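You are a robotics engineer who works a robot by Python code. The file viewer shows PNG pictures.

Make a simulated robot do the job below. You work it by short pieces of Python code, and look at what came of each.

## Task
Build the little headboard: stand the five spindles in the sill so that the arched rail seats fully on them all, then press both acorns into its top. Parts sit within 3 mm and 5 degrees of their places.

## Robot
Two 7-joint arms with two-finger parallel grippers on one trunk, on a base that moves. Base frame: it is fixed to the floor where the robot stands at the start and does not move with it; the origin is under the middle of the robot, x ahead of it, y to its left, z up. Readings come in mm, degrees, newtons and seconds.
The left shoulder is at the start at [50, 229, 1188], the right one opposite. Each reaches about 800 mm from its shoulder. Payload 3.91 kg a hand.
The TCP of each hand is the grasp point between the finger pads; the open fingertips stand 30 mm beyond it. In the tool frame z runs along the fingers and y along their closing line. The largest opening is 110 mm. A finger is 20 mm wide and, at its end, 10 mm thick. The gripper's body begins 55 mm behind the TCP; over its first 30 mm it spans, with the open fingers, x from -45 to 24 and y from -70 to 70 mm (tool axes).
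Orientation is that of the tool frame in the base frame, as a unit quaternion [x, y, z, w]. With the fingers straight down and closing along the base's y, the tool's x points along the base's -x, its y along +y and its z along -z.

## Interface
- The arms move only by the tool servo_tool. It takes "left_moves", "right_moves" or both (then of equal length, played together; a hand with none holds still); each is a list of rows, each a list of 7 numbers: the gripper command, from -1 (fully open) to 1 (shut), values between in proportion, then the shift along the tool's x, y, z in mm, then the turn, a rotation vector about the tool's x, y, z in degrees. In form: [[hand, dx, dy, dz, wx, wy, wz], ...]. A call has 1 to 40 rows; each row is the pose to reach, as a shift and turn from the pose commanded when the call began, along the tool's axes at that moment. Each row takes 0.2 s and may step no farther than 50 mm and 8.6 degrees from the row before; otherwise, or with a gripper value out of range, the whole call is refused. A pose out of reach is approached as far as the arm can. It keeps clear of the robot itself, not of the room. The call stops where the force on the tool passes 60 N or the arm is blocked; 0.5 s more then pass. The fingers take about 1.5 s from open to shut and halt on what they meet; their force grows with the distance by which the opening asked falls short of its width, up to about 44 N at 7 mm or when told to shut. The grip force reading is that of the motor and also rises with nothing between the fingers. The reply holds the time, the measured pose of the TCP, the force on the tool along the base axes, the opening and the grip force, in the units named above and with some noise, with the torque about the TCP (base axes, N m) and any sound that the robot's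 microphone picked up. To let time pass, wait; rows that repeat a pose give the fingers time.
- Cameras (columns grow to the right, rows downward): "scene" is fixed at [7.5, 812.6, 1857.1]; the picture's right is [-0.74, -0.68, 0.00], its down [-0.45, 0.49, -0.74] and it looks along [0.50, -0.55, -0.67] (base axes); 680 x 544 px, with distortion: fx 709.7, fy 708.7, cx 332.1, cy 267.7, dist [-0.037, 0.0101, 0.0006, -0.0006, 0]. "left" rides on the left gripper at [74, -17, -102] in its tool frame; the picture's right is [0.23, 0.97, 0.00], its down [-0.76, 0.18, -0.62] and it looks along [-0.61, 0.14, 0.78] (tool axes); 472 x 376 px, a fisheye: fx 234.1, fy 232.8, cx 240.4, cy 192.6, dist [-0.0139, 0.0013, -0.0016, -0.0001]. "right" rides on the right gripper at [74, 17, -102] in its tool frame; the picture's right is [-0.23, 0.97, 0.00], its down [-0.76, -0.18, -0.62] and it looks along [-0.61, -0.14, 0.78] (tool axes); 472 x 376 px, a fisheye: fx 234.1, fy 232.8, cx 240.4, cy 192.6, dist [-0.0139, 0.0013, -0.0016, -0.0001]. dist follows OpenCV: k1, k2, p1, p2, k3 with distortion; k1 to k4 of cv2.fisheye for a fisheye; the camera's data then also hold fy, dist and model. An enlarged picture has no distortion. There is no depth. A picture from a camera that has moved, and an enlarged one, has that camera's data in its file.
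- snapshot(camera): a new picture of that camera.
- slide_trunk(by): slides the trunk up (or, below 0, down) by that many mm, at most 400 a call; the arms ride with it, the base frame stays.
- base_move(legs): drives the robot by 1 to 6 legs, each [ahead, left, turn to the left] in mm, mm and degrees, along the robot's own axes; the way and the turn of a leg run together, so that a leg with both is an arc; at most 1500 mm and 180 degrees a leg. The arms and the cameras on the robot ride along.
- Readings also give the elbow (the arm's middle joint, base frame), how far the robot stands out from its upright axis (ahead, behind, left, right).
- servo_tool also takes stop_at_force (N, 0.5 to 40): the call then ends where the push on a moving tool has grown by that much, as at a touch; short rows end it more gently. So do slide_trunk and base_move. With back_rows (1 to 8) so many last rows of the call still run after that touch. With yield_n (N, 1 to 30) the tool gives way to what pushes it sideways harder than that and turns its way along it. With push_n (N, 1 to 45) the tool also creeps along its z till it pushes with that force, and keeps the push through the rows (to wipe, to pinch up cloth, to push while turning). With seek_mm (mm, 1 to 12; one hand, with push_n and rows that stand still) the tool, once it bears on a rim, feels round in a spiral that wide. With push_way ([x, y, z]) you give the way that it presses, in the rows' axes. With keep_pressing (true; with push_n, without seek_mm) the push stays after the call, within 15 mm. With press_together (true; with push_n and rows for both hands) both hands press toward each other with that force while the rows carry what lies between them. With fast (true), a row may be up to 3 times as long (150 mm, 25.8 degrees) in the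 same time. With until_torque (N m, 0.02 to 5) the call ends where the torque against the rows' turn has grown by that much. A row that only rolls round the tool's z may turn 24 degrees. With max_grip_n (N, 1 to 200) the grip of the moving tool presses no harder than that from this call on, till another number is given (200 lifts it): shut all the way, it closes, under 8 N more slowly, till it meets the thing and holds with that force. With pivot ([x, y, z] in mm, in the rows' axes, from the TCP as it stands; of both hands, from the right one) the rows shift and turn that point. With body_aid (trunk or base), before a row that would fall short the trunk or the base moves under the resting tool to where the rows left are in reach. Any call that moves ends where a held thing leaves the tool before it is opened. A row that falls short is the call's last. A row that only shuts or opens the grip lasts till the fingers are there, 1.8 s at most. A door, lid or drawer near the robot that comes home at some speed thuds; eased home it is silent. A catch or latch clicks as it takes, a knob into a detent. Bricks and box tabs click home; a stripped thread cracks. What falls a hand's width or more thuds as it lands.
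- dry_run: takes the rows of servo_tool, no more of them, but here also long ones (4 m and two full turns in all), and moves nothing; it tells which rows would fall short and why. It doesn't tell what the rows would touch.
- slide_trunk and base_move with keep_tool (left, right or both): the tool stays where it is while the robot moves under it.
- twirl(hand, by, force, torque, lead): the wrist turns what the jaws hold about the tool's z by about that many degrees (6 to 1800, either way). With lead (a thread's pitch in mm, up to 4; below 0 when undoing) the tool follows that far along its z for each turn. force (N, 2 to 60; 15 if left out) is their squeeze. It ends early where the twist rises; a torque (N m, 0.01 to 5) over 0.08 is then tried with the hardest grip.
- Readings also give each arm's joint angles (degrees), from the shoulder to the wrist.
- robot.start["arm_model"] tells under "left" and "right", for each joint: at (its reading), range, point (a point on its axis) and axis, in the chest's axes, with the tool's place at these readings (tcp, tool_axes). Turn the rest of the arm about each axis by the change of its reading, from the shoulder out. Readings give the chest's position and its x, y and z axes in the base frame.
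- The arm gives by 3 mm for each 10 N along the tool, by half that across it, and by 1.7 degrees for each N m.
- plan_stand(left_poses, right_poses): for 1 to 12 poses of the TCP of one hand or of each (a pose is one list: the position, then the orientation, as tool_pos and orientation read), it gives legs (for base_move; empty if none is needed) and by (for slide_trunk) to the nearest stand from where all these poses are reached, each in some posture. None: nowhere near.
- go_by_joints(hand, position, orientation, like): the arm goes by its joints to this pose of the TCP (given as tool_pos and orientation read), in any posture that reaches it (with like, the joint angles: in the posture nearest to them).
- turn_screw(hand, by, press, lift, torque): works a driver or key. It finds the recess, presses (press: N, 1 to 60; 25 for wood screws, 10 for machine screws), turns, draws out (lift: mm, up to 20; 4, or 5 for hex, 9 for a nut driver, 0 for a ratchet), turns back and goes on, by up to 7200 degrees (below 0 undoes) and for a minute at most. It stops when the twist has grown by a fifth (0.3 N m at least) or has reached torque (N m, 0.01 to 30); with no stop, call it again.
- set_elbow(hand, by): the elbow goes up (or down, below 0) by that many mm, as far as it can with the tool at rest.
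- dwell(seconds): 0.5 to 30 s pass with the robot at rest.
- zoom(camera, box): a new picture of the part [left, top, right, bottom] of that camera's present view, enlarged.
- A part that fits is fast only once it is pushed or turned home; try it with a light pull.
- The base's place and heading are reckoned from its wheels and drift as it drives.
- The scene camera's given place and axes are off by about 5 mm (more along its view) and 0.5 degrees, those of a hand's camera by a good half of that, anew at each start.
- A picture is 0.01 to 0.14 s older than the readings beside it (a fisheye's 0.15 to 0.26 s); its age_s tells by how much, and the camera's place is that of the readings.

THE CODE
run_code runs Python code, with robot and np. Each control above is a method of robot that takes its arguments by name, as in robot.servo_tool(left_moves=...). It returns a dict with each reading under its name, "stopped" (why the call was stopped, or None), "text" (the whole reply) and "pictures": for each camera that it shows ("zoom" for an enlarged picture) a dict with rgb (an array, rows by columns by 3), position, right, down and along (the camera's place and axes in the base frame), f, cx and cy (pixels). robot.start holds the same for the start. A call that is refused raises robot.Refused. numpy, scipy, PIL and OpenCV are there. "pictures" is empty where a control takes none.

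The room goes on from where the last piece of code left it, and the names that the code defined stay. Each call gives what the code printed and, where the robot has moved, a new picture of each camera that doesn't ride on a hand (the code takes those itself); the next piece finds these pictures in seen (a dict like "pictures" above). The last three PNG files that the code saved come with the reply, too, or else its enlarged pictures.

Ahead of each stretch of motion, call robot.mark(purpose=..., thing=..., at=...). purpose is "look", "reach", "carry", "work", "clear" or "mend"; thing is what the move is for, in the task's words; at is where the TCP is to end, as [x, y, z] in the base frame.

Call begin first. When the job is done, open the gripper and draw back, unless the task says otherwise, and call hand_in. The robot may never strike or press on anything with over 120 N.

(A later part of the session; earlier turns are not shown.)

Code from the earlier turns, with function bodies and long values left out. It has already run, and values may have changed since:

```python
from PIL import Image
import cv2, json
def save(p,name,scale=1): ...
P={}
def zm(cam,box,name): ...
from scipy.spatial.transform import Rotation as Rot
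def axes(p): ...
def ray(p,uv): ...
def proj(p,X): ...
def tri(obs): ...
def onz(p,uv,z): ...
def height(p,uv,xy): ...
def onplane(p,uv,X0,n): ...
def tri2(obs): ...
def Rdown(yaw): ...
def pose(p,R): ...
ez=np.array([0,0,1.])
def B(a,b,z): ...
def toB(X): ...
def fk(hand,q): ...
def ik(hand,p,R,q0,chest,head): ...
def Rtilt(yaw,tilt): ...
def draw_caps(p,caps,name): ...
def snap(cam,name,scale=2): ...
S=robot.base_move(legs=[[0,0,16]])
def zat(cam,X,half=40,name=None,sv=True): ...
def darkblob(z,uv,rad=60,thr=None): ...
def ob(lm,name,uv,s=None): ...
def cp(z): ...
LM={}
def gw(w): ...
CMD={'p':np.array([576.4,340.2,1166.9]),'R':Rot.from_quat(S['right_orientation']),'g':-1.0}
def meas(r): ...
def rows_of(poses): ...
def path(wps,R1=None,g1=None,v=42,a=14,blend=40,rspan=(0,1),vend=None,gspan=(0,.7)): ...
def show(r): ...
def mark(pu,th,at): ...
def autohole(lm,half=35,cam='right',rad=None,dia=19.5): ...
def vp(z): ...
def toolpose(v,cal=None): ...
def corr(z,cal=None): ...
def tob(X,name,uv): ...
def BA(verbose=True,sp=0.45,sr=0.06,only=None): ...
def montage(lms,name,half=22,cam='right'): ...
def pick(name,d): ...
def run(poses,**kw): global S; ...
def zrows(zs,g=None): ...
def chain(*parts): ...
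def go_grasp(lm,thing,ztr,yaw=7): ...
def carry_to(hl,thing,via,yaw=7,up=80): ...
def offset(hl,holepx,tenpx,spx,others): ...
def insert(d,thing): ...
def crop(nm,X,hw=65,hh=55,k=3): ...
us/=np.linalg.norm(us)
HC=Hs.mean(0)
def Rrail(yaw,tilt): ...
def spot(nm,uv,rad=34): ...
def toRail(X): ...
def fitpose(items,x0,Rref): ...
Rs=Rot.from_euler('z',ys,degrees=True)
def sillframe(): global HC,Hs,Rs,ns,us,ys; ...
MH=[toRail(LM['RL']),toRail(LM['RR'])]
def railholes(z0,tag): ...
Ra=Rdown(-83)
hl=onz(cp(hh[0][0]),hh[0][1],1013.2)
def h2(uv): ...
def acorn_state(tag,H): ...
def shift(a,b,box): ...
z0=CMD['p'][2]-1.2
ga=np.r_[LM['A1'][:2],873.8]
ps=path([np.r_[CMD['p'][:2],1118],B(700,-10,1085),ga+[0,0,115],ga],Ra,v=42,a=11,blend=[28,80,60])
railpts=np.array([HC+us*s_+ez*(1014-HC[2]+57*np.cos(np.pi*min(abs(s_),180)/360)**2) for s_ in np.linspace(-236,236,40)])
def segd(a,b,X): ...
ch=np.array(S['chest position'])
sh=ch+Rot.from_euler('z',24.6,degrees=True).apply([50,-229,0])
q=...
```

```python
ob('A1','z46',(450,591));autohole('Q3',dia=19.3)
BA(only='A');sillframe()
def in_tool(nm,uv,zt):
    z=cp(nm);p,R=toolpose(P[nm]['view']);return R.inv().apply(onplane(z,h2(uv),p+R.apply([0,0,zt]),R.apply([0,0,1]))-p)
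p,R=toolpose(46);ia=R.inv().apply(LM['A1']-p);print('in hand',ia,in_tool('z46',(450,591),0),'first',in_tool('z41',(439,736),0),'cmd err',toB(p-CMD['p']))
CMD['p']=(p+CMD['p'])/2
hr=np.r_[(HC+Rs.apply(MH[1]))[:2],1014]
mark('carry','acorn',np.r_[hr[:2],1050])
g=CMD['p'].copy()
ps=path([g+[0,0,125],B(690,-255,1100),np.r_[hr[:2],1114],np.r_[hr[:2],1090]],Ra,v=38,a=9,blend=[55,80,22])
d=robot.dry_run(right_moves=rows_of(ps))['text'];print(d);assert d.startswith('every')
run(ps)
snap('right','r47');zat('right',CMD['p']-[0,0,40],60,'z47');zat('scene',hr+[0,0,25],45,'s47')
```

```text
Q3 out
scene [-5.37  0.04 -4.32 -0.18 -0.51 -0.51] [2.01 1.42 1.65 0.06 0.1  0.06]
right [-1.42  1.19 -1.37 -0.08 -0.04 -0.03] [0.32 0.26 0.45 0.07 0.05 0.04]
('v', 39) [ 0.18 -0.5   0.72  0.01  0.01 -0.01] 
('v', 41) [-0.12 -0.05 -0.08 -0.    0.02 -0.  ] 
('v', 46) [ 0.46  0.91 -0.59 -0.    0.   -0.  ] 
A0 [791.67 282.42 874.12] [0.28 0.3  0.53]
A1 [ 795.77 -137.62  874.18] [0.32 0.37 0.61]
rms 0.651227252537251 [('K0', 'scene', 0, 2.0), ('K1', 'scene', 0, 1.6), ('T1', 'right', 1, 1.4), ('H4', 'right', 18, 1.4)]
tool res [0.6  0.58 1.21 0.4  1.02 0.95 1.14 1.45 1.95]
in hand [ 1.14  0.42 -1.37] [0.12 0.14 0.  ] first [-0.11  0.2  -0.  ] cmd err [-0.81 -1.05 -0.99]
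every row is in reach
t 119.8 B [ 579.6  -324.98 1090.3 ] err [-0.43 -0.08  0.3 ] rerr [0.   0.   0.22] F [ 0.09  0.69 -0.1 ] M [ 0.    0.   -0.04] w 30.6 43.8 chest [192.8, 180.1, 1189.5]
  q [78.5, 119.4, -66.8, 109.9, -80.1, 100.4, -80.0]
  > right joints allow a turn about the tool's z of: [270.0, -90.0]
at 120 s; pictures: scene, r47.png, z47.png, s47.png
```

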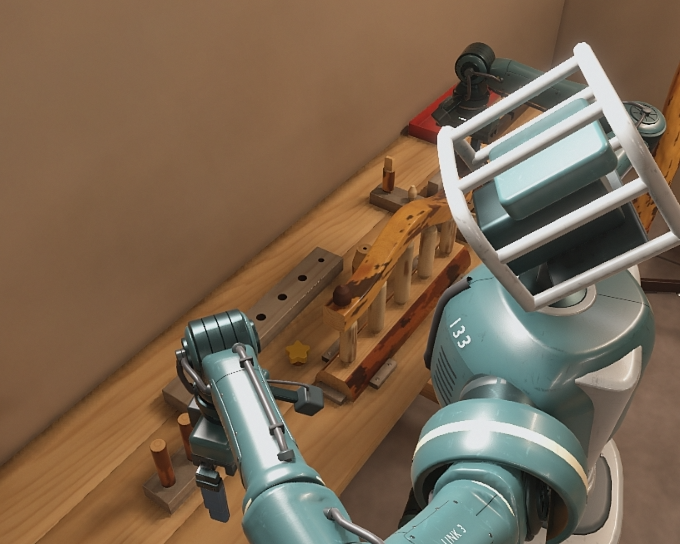

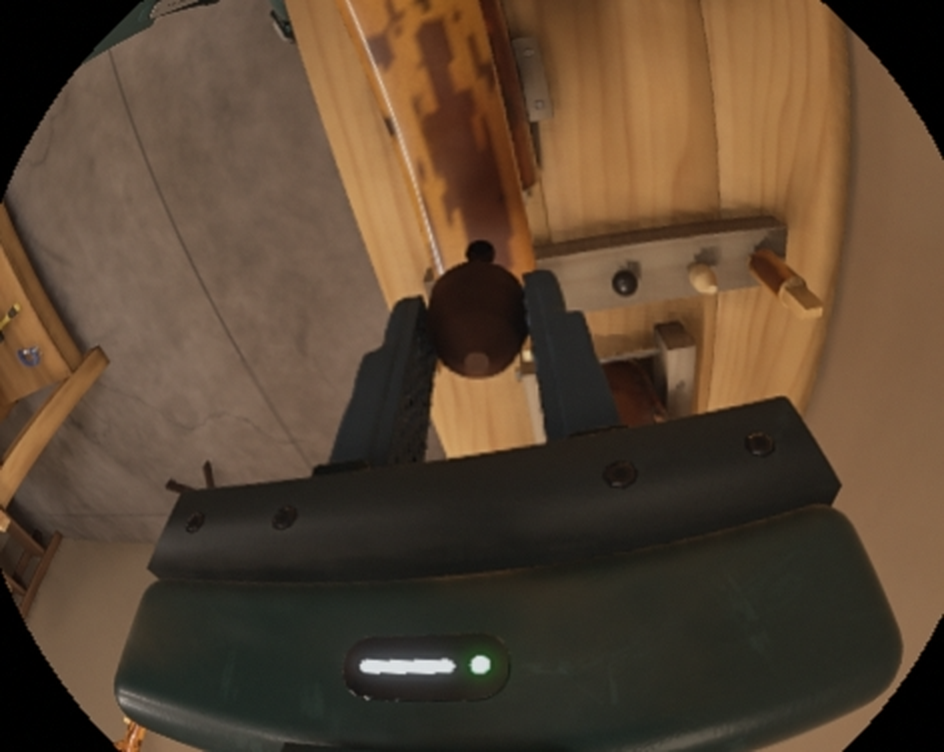

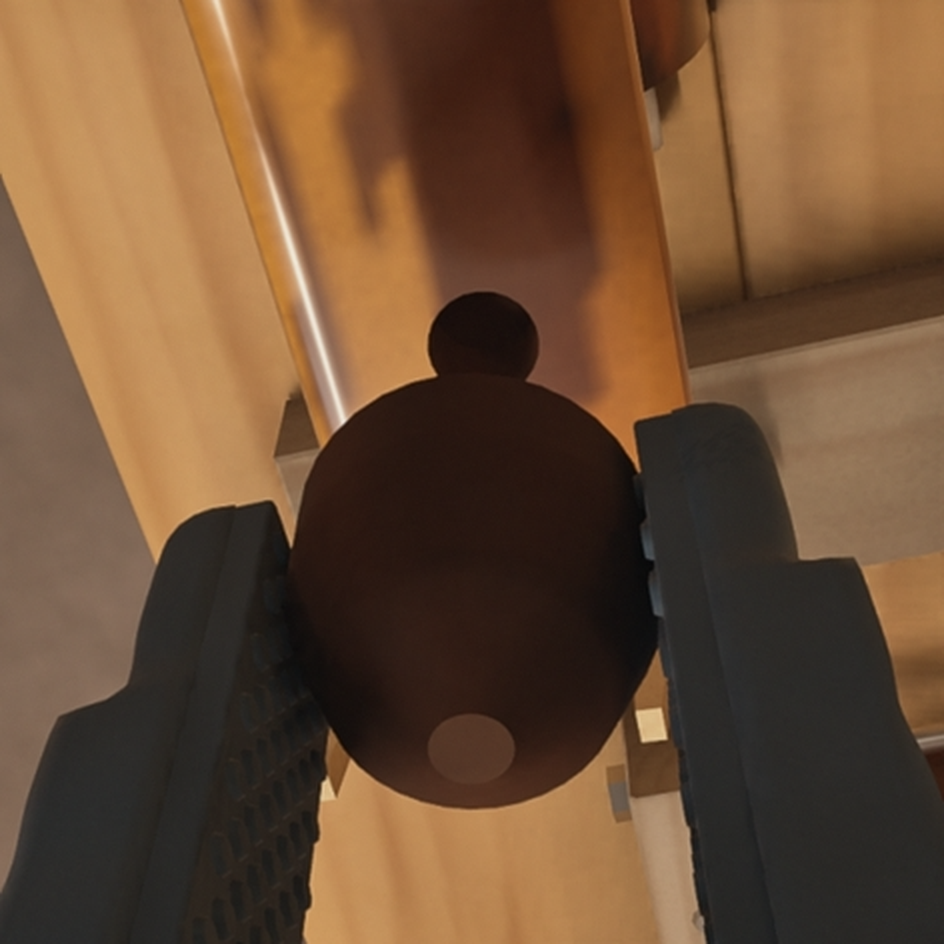

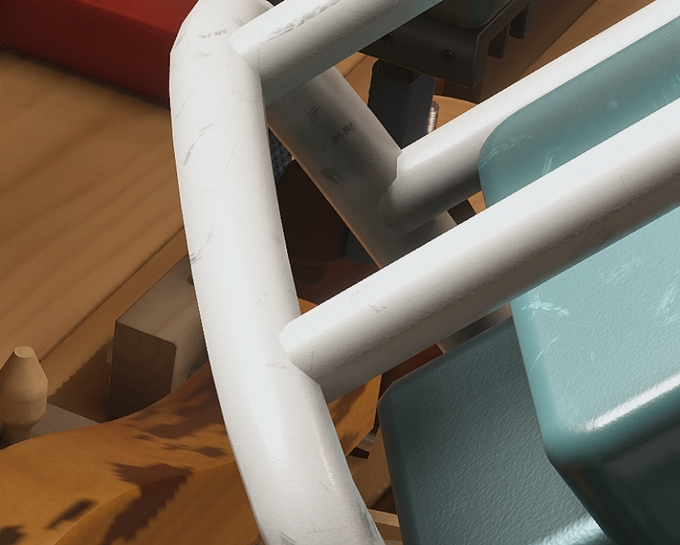

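```python
z=cp('z47');p,R=toolpose(47)
Xh2=onz(z,h2((483.5,344)),1014.0);Xa2=onz(z,h2((471,748.5)),p[2]+0.5)
d=Xa2-Xh2;print(toB(Xh2),toB(Xa2),toB(d),'hole vs place',Rs.inv().apply(Xh2-HC)-MH[1])
assert np.linalg.norm(d[:2])<3
t=CMD['p']-np.r_[d[:2],0]
mark('carry','acorn',np.r_[t[:2],1050])
run(path([t-[0,0,12],np.r_[t[:2],1042]],v=4,a=4,blend=4),stop_at_force=10)
acorn_state('48',hr)
```

```text
[ 581.38 -325.2  1014.  ] [ 580.56 -325.45 1090.3 ] [-0.82 -0.26 76.3 ] hole vs place [  1.34  -0.29 125.78]
t 122.9 B [ 579.23 -323.22 1050.3 ] err [-1.63  1.43  0.  ] rerr [-0.1  -0.24 -0.03] F [ 0.45 -0.46  2.6 ] M [0.   0.01 0.  ] w 30.6 44.0 chest [192.5, 180.4, 1189.4]
  q [77.4, 120.7, -73.8, 112.1, -82.1, 92.3, -80.0]
  > right joints allow a turn about the tool's z of: [250.0, -90.0]
  > heard: snap
  > stopped in row 13 (right hand): the force on the tool changed by as much as was asked; the commanded pose now lies on the row's line, as far along as the tool got
at 123 s; pictures: scene, z48.png, s48.png
```

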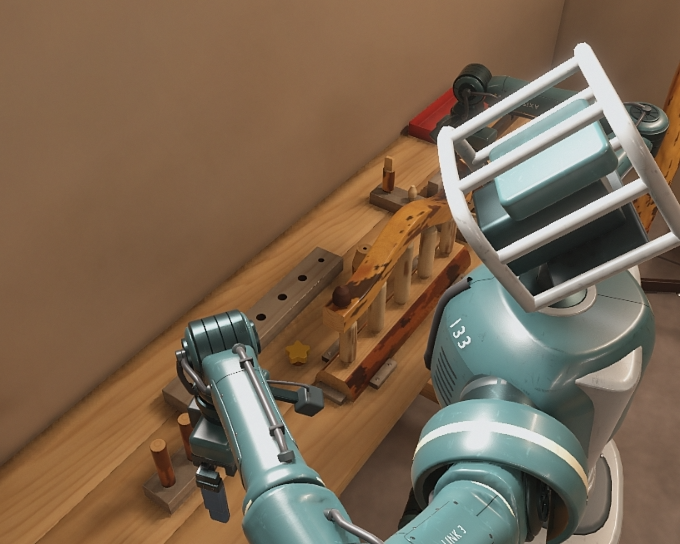

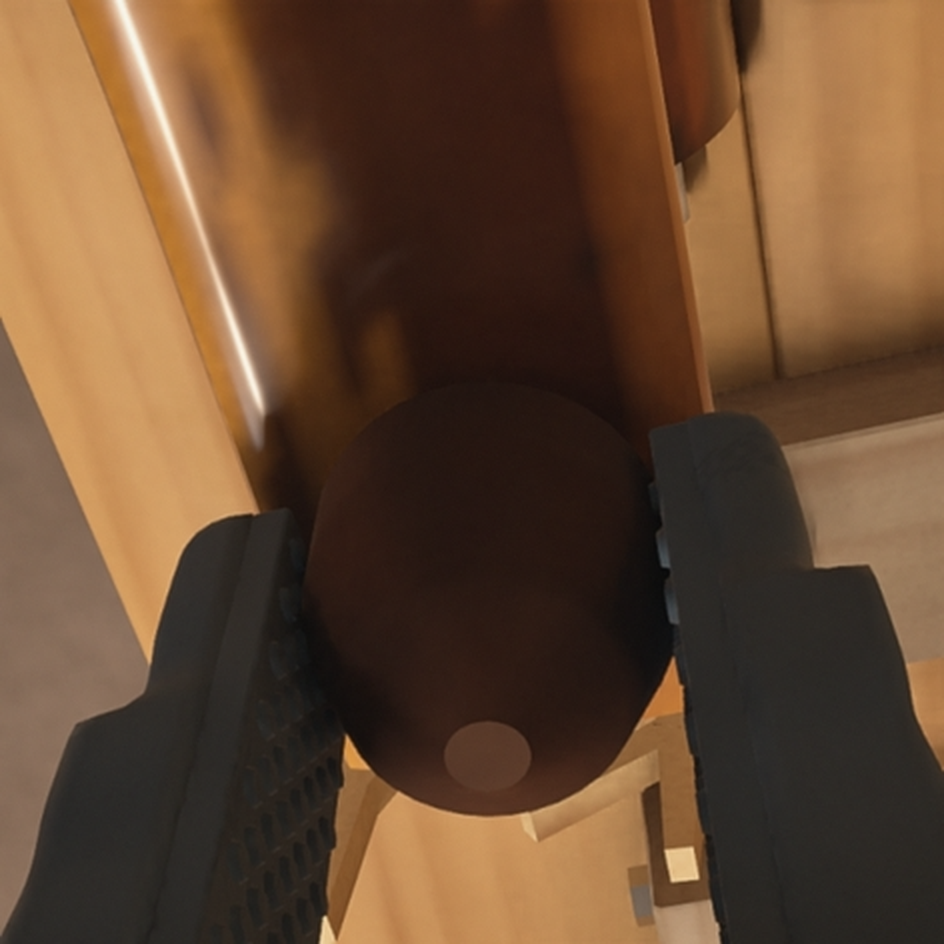

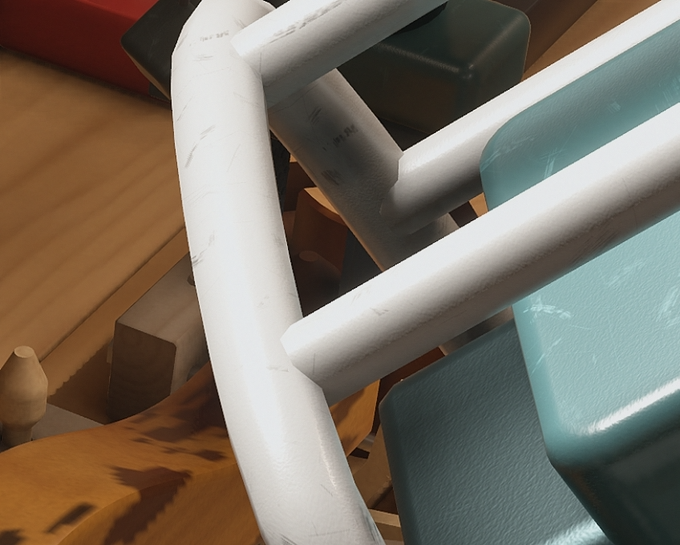

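```python
mark('work','acorn',CMD['p'])
z0=CMD['p'][2]
run(zrows([z0-3,z0-6,z0-6,z0-2,z0+2,z0+2,z0+2]))
```

```text
t 124.5 B [ 579.13 -323.21 1052.4 ] err [-1.73  1.44  0.1 ] rerr [-0.09 -0.08 -0.03] F [ 0.26  0.47 -2.1 ] M [-0.07 -0.01  0.  ] w 30.6 44.0 chest [192.9, 180.0, 1189.4]
  q [77.1, 120.8, -73.4, 112.2, -82.0, 92.5, -79.9]
  > right_mean force: [0.07, -0.2, -1.75]
  > right joints allow a turn about the tool's z of: [250.0, -90.0]
at 125 s; pictures: scene
```

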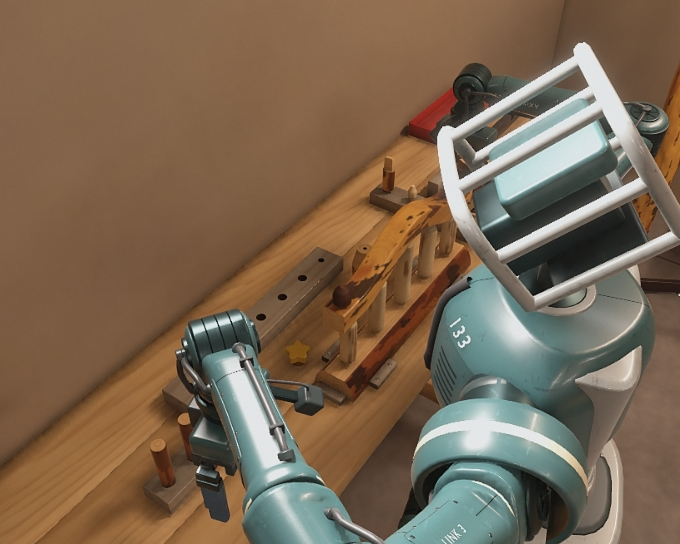

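```python
end=B(505,-350,1170)
mark('clear','acorn',end)
ps=chain(lambda:zrows([z0+0.3])+zrows([z0+0.3],gw(62)),lambda:path([CMD['p']+[0,0,100],end],g1=-1,v=36,a=10,blend=40,gspan=(0,.9)))
d=robot.dry_run(right_moves=rows_of(ps))['text'];print(d);assert d.startswith('every')
run(ps)
snap('right','r50');zat('right',hr+[0,0,-20],55,'z50');zat('scene',HC+[0,0,110]+us*30,105,'s50')
```

```text
every row is in reach
t 127.6 B [ 503.92 -348.35 1170.3 ] err [-1.08  1.65  0.3 ] rerr [0.   0.   0.06] F [-0.55 -0.33  0.8 ] M [-0.04  0.02 -0.02] w 109.4 0.1 chest [192.9, 180.1, 1189.9]
  q [67.0, 136.3, -52.8, 109.3, -66.9, 103.2, -91.3]
  > right joints allow a turn about the tool's z of: [270.0, -80.0]
at 128 s; pictures: scene, r50.png, z50.png, s50.png
```

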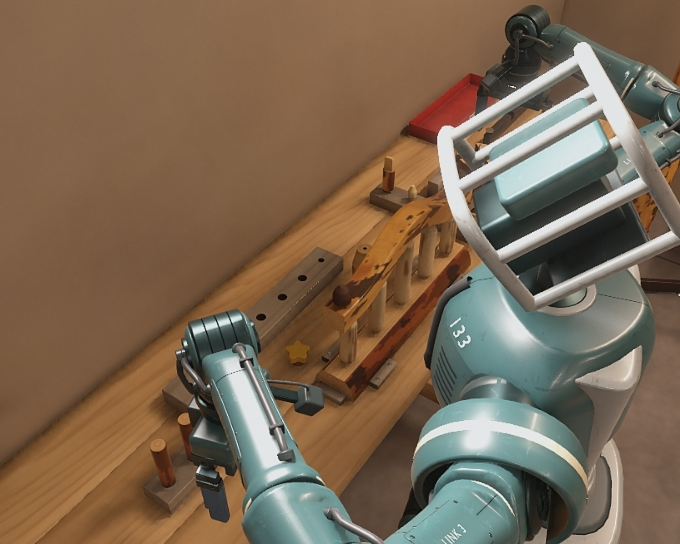

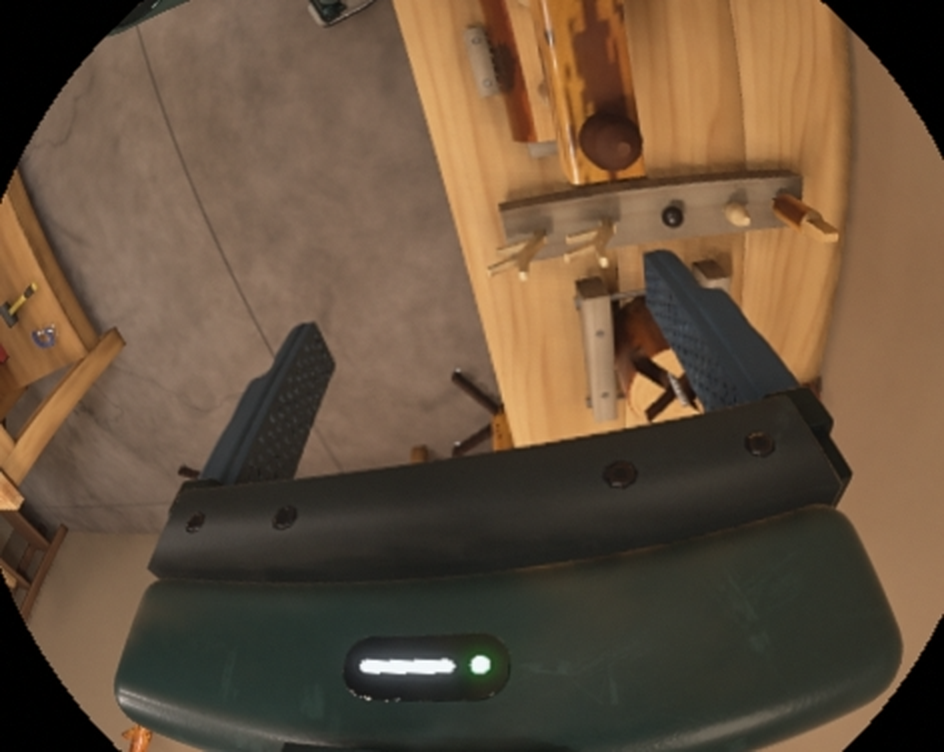

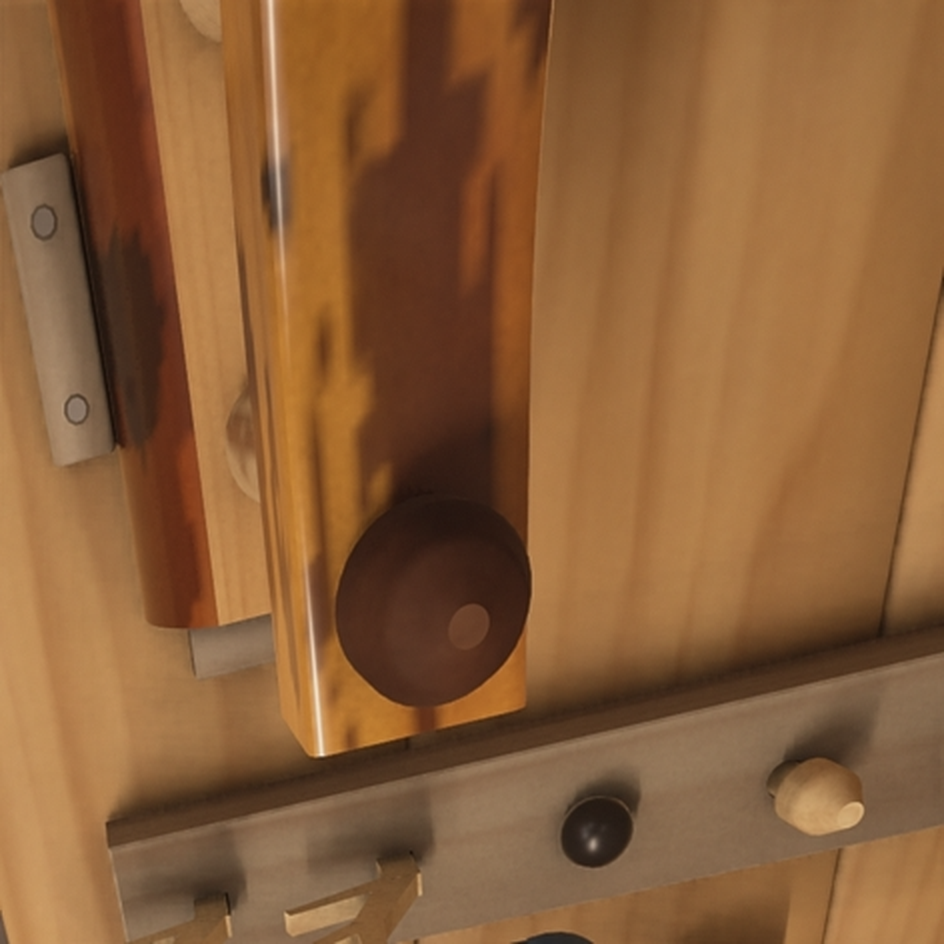

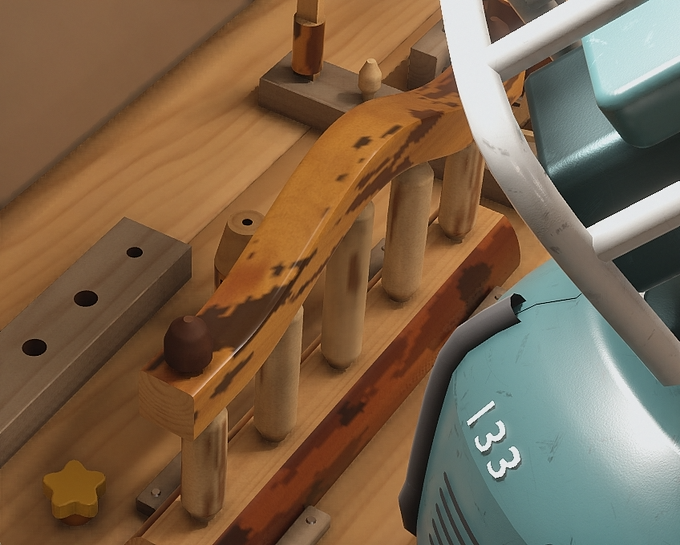

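```python
LM['AL']=np.r_[(HC+Rs.apply(MH[0]))[:2],1050.5];LM['AR']=np.r_[(HC+Rs.apply(MH[1]))[:2],1050.5]
print('right acorn',Rs.inv().apply(onz(cp('z50'),h2((469,626)),1050.5)-LM['AR']))
print('left acorn',Rs.inv().apply(onz(cp('s50'),(188,319),1050.5)-LM['AL']))
montage(['AL','AR'],'mf',45,'scene')
zat('scene',LM['H1']+[0,0,40],62,'sfeet')
```

```text
right acorn [1.39 0.09 0.  ]
left acorn [ 1.04 -0.59  0.  ]
at 128 s; pictures: mf.png, sfeet.png
```

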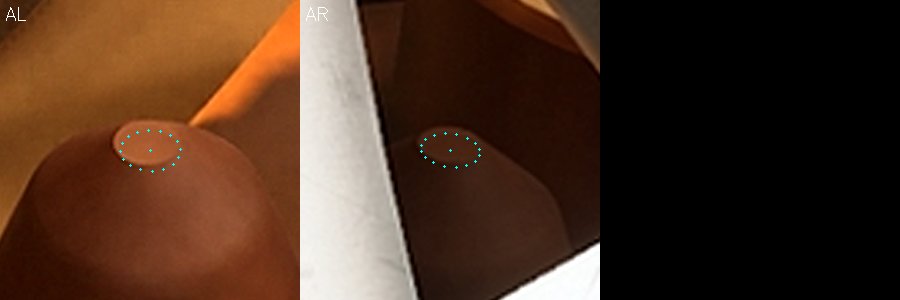

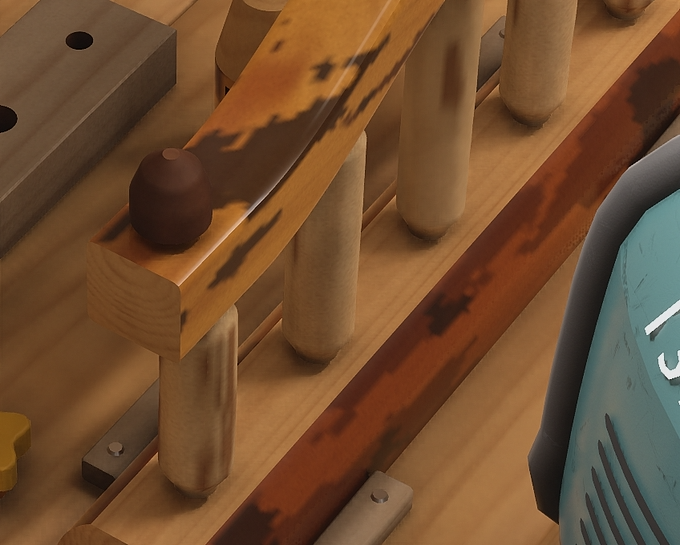

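Request:
hand_in()

```text
Handed in.
```

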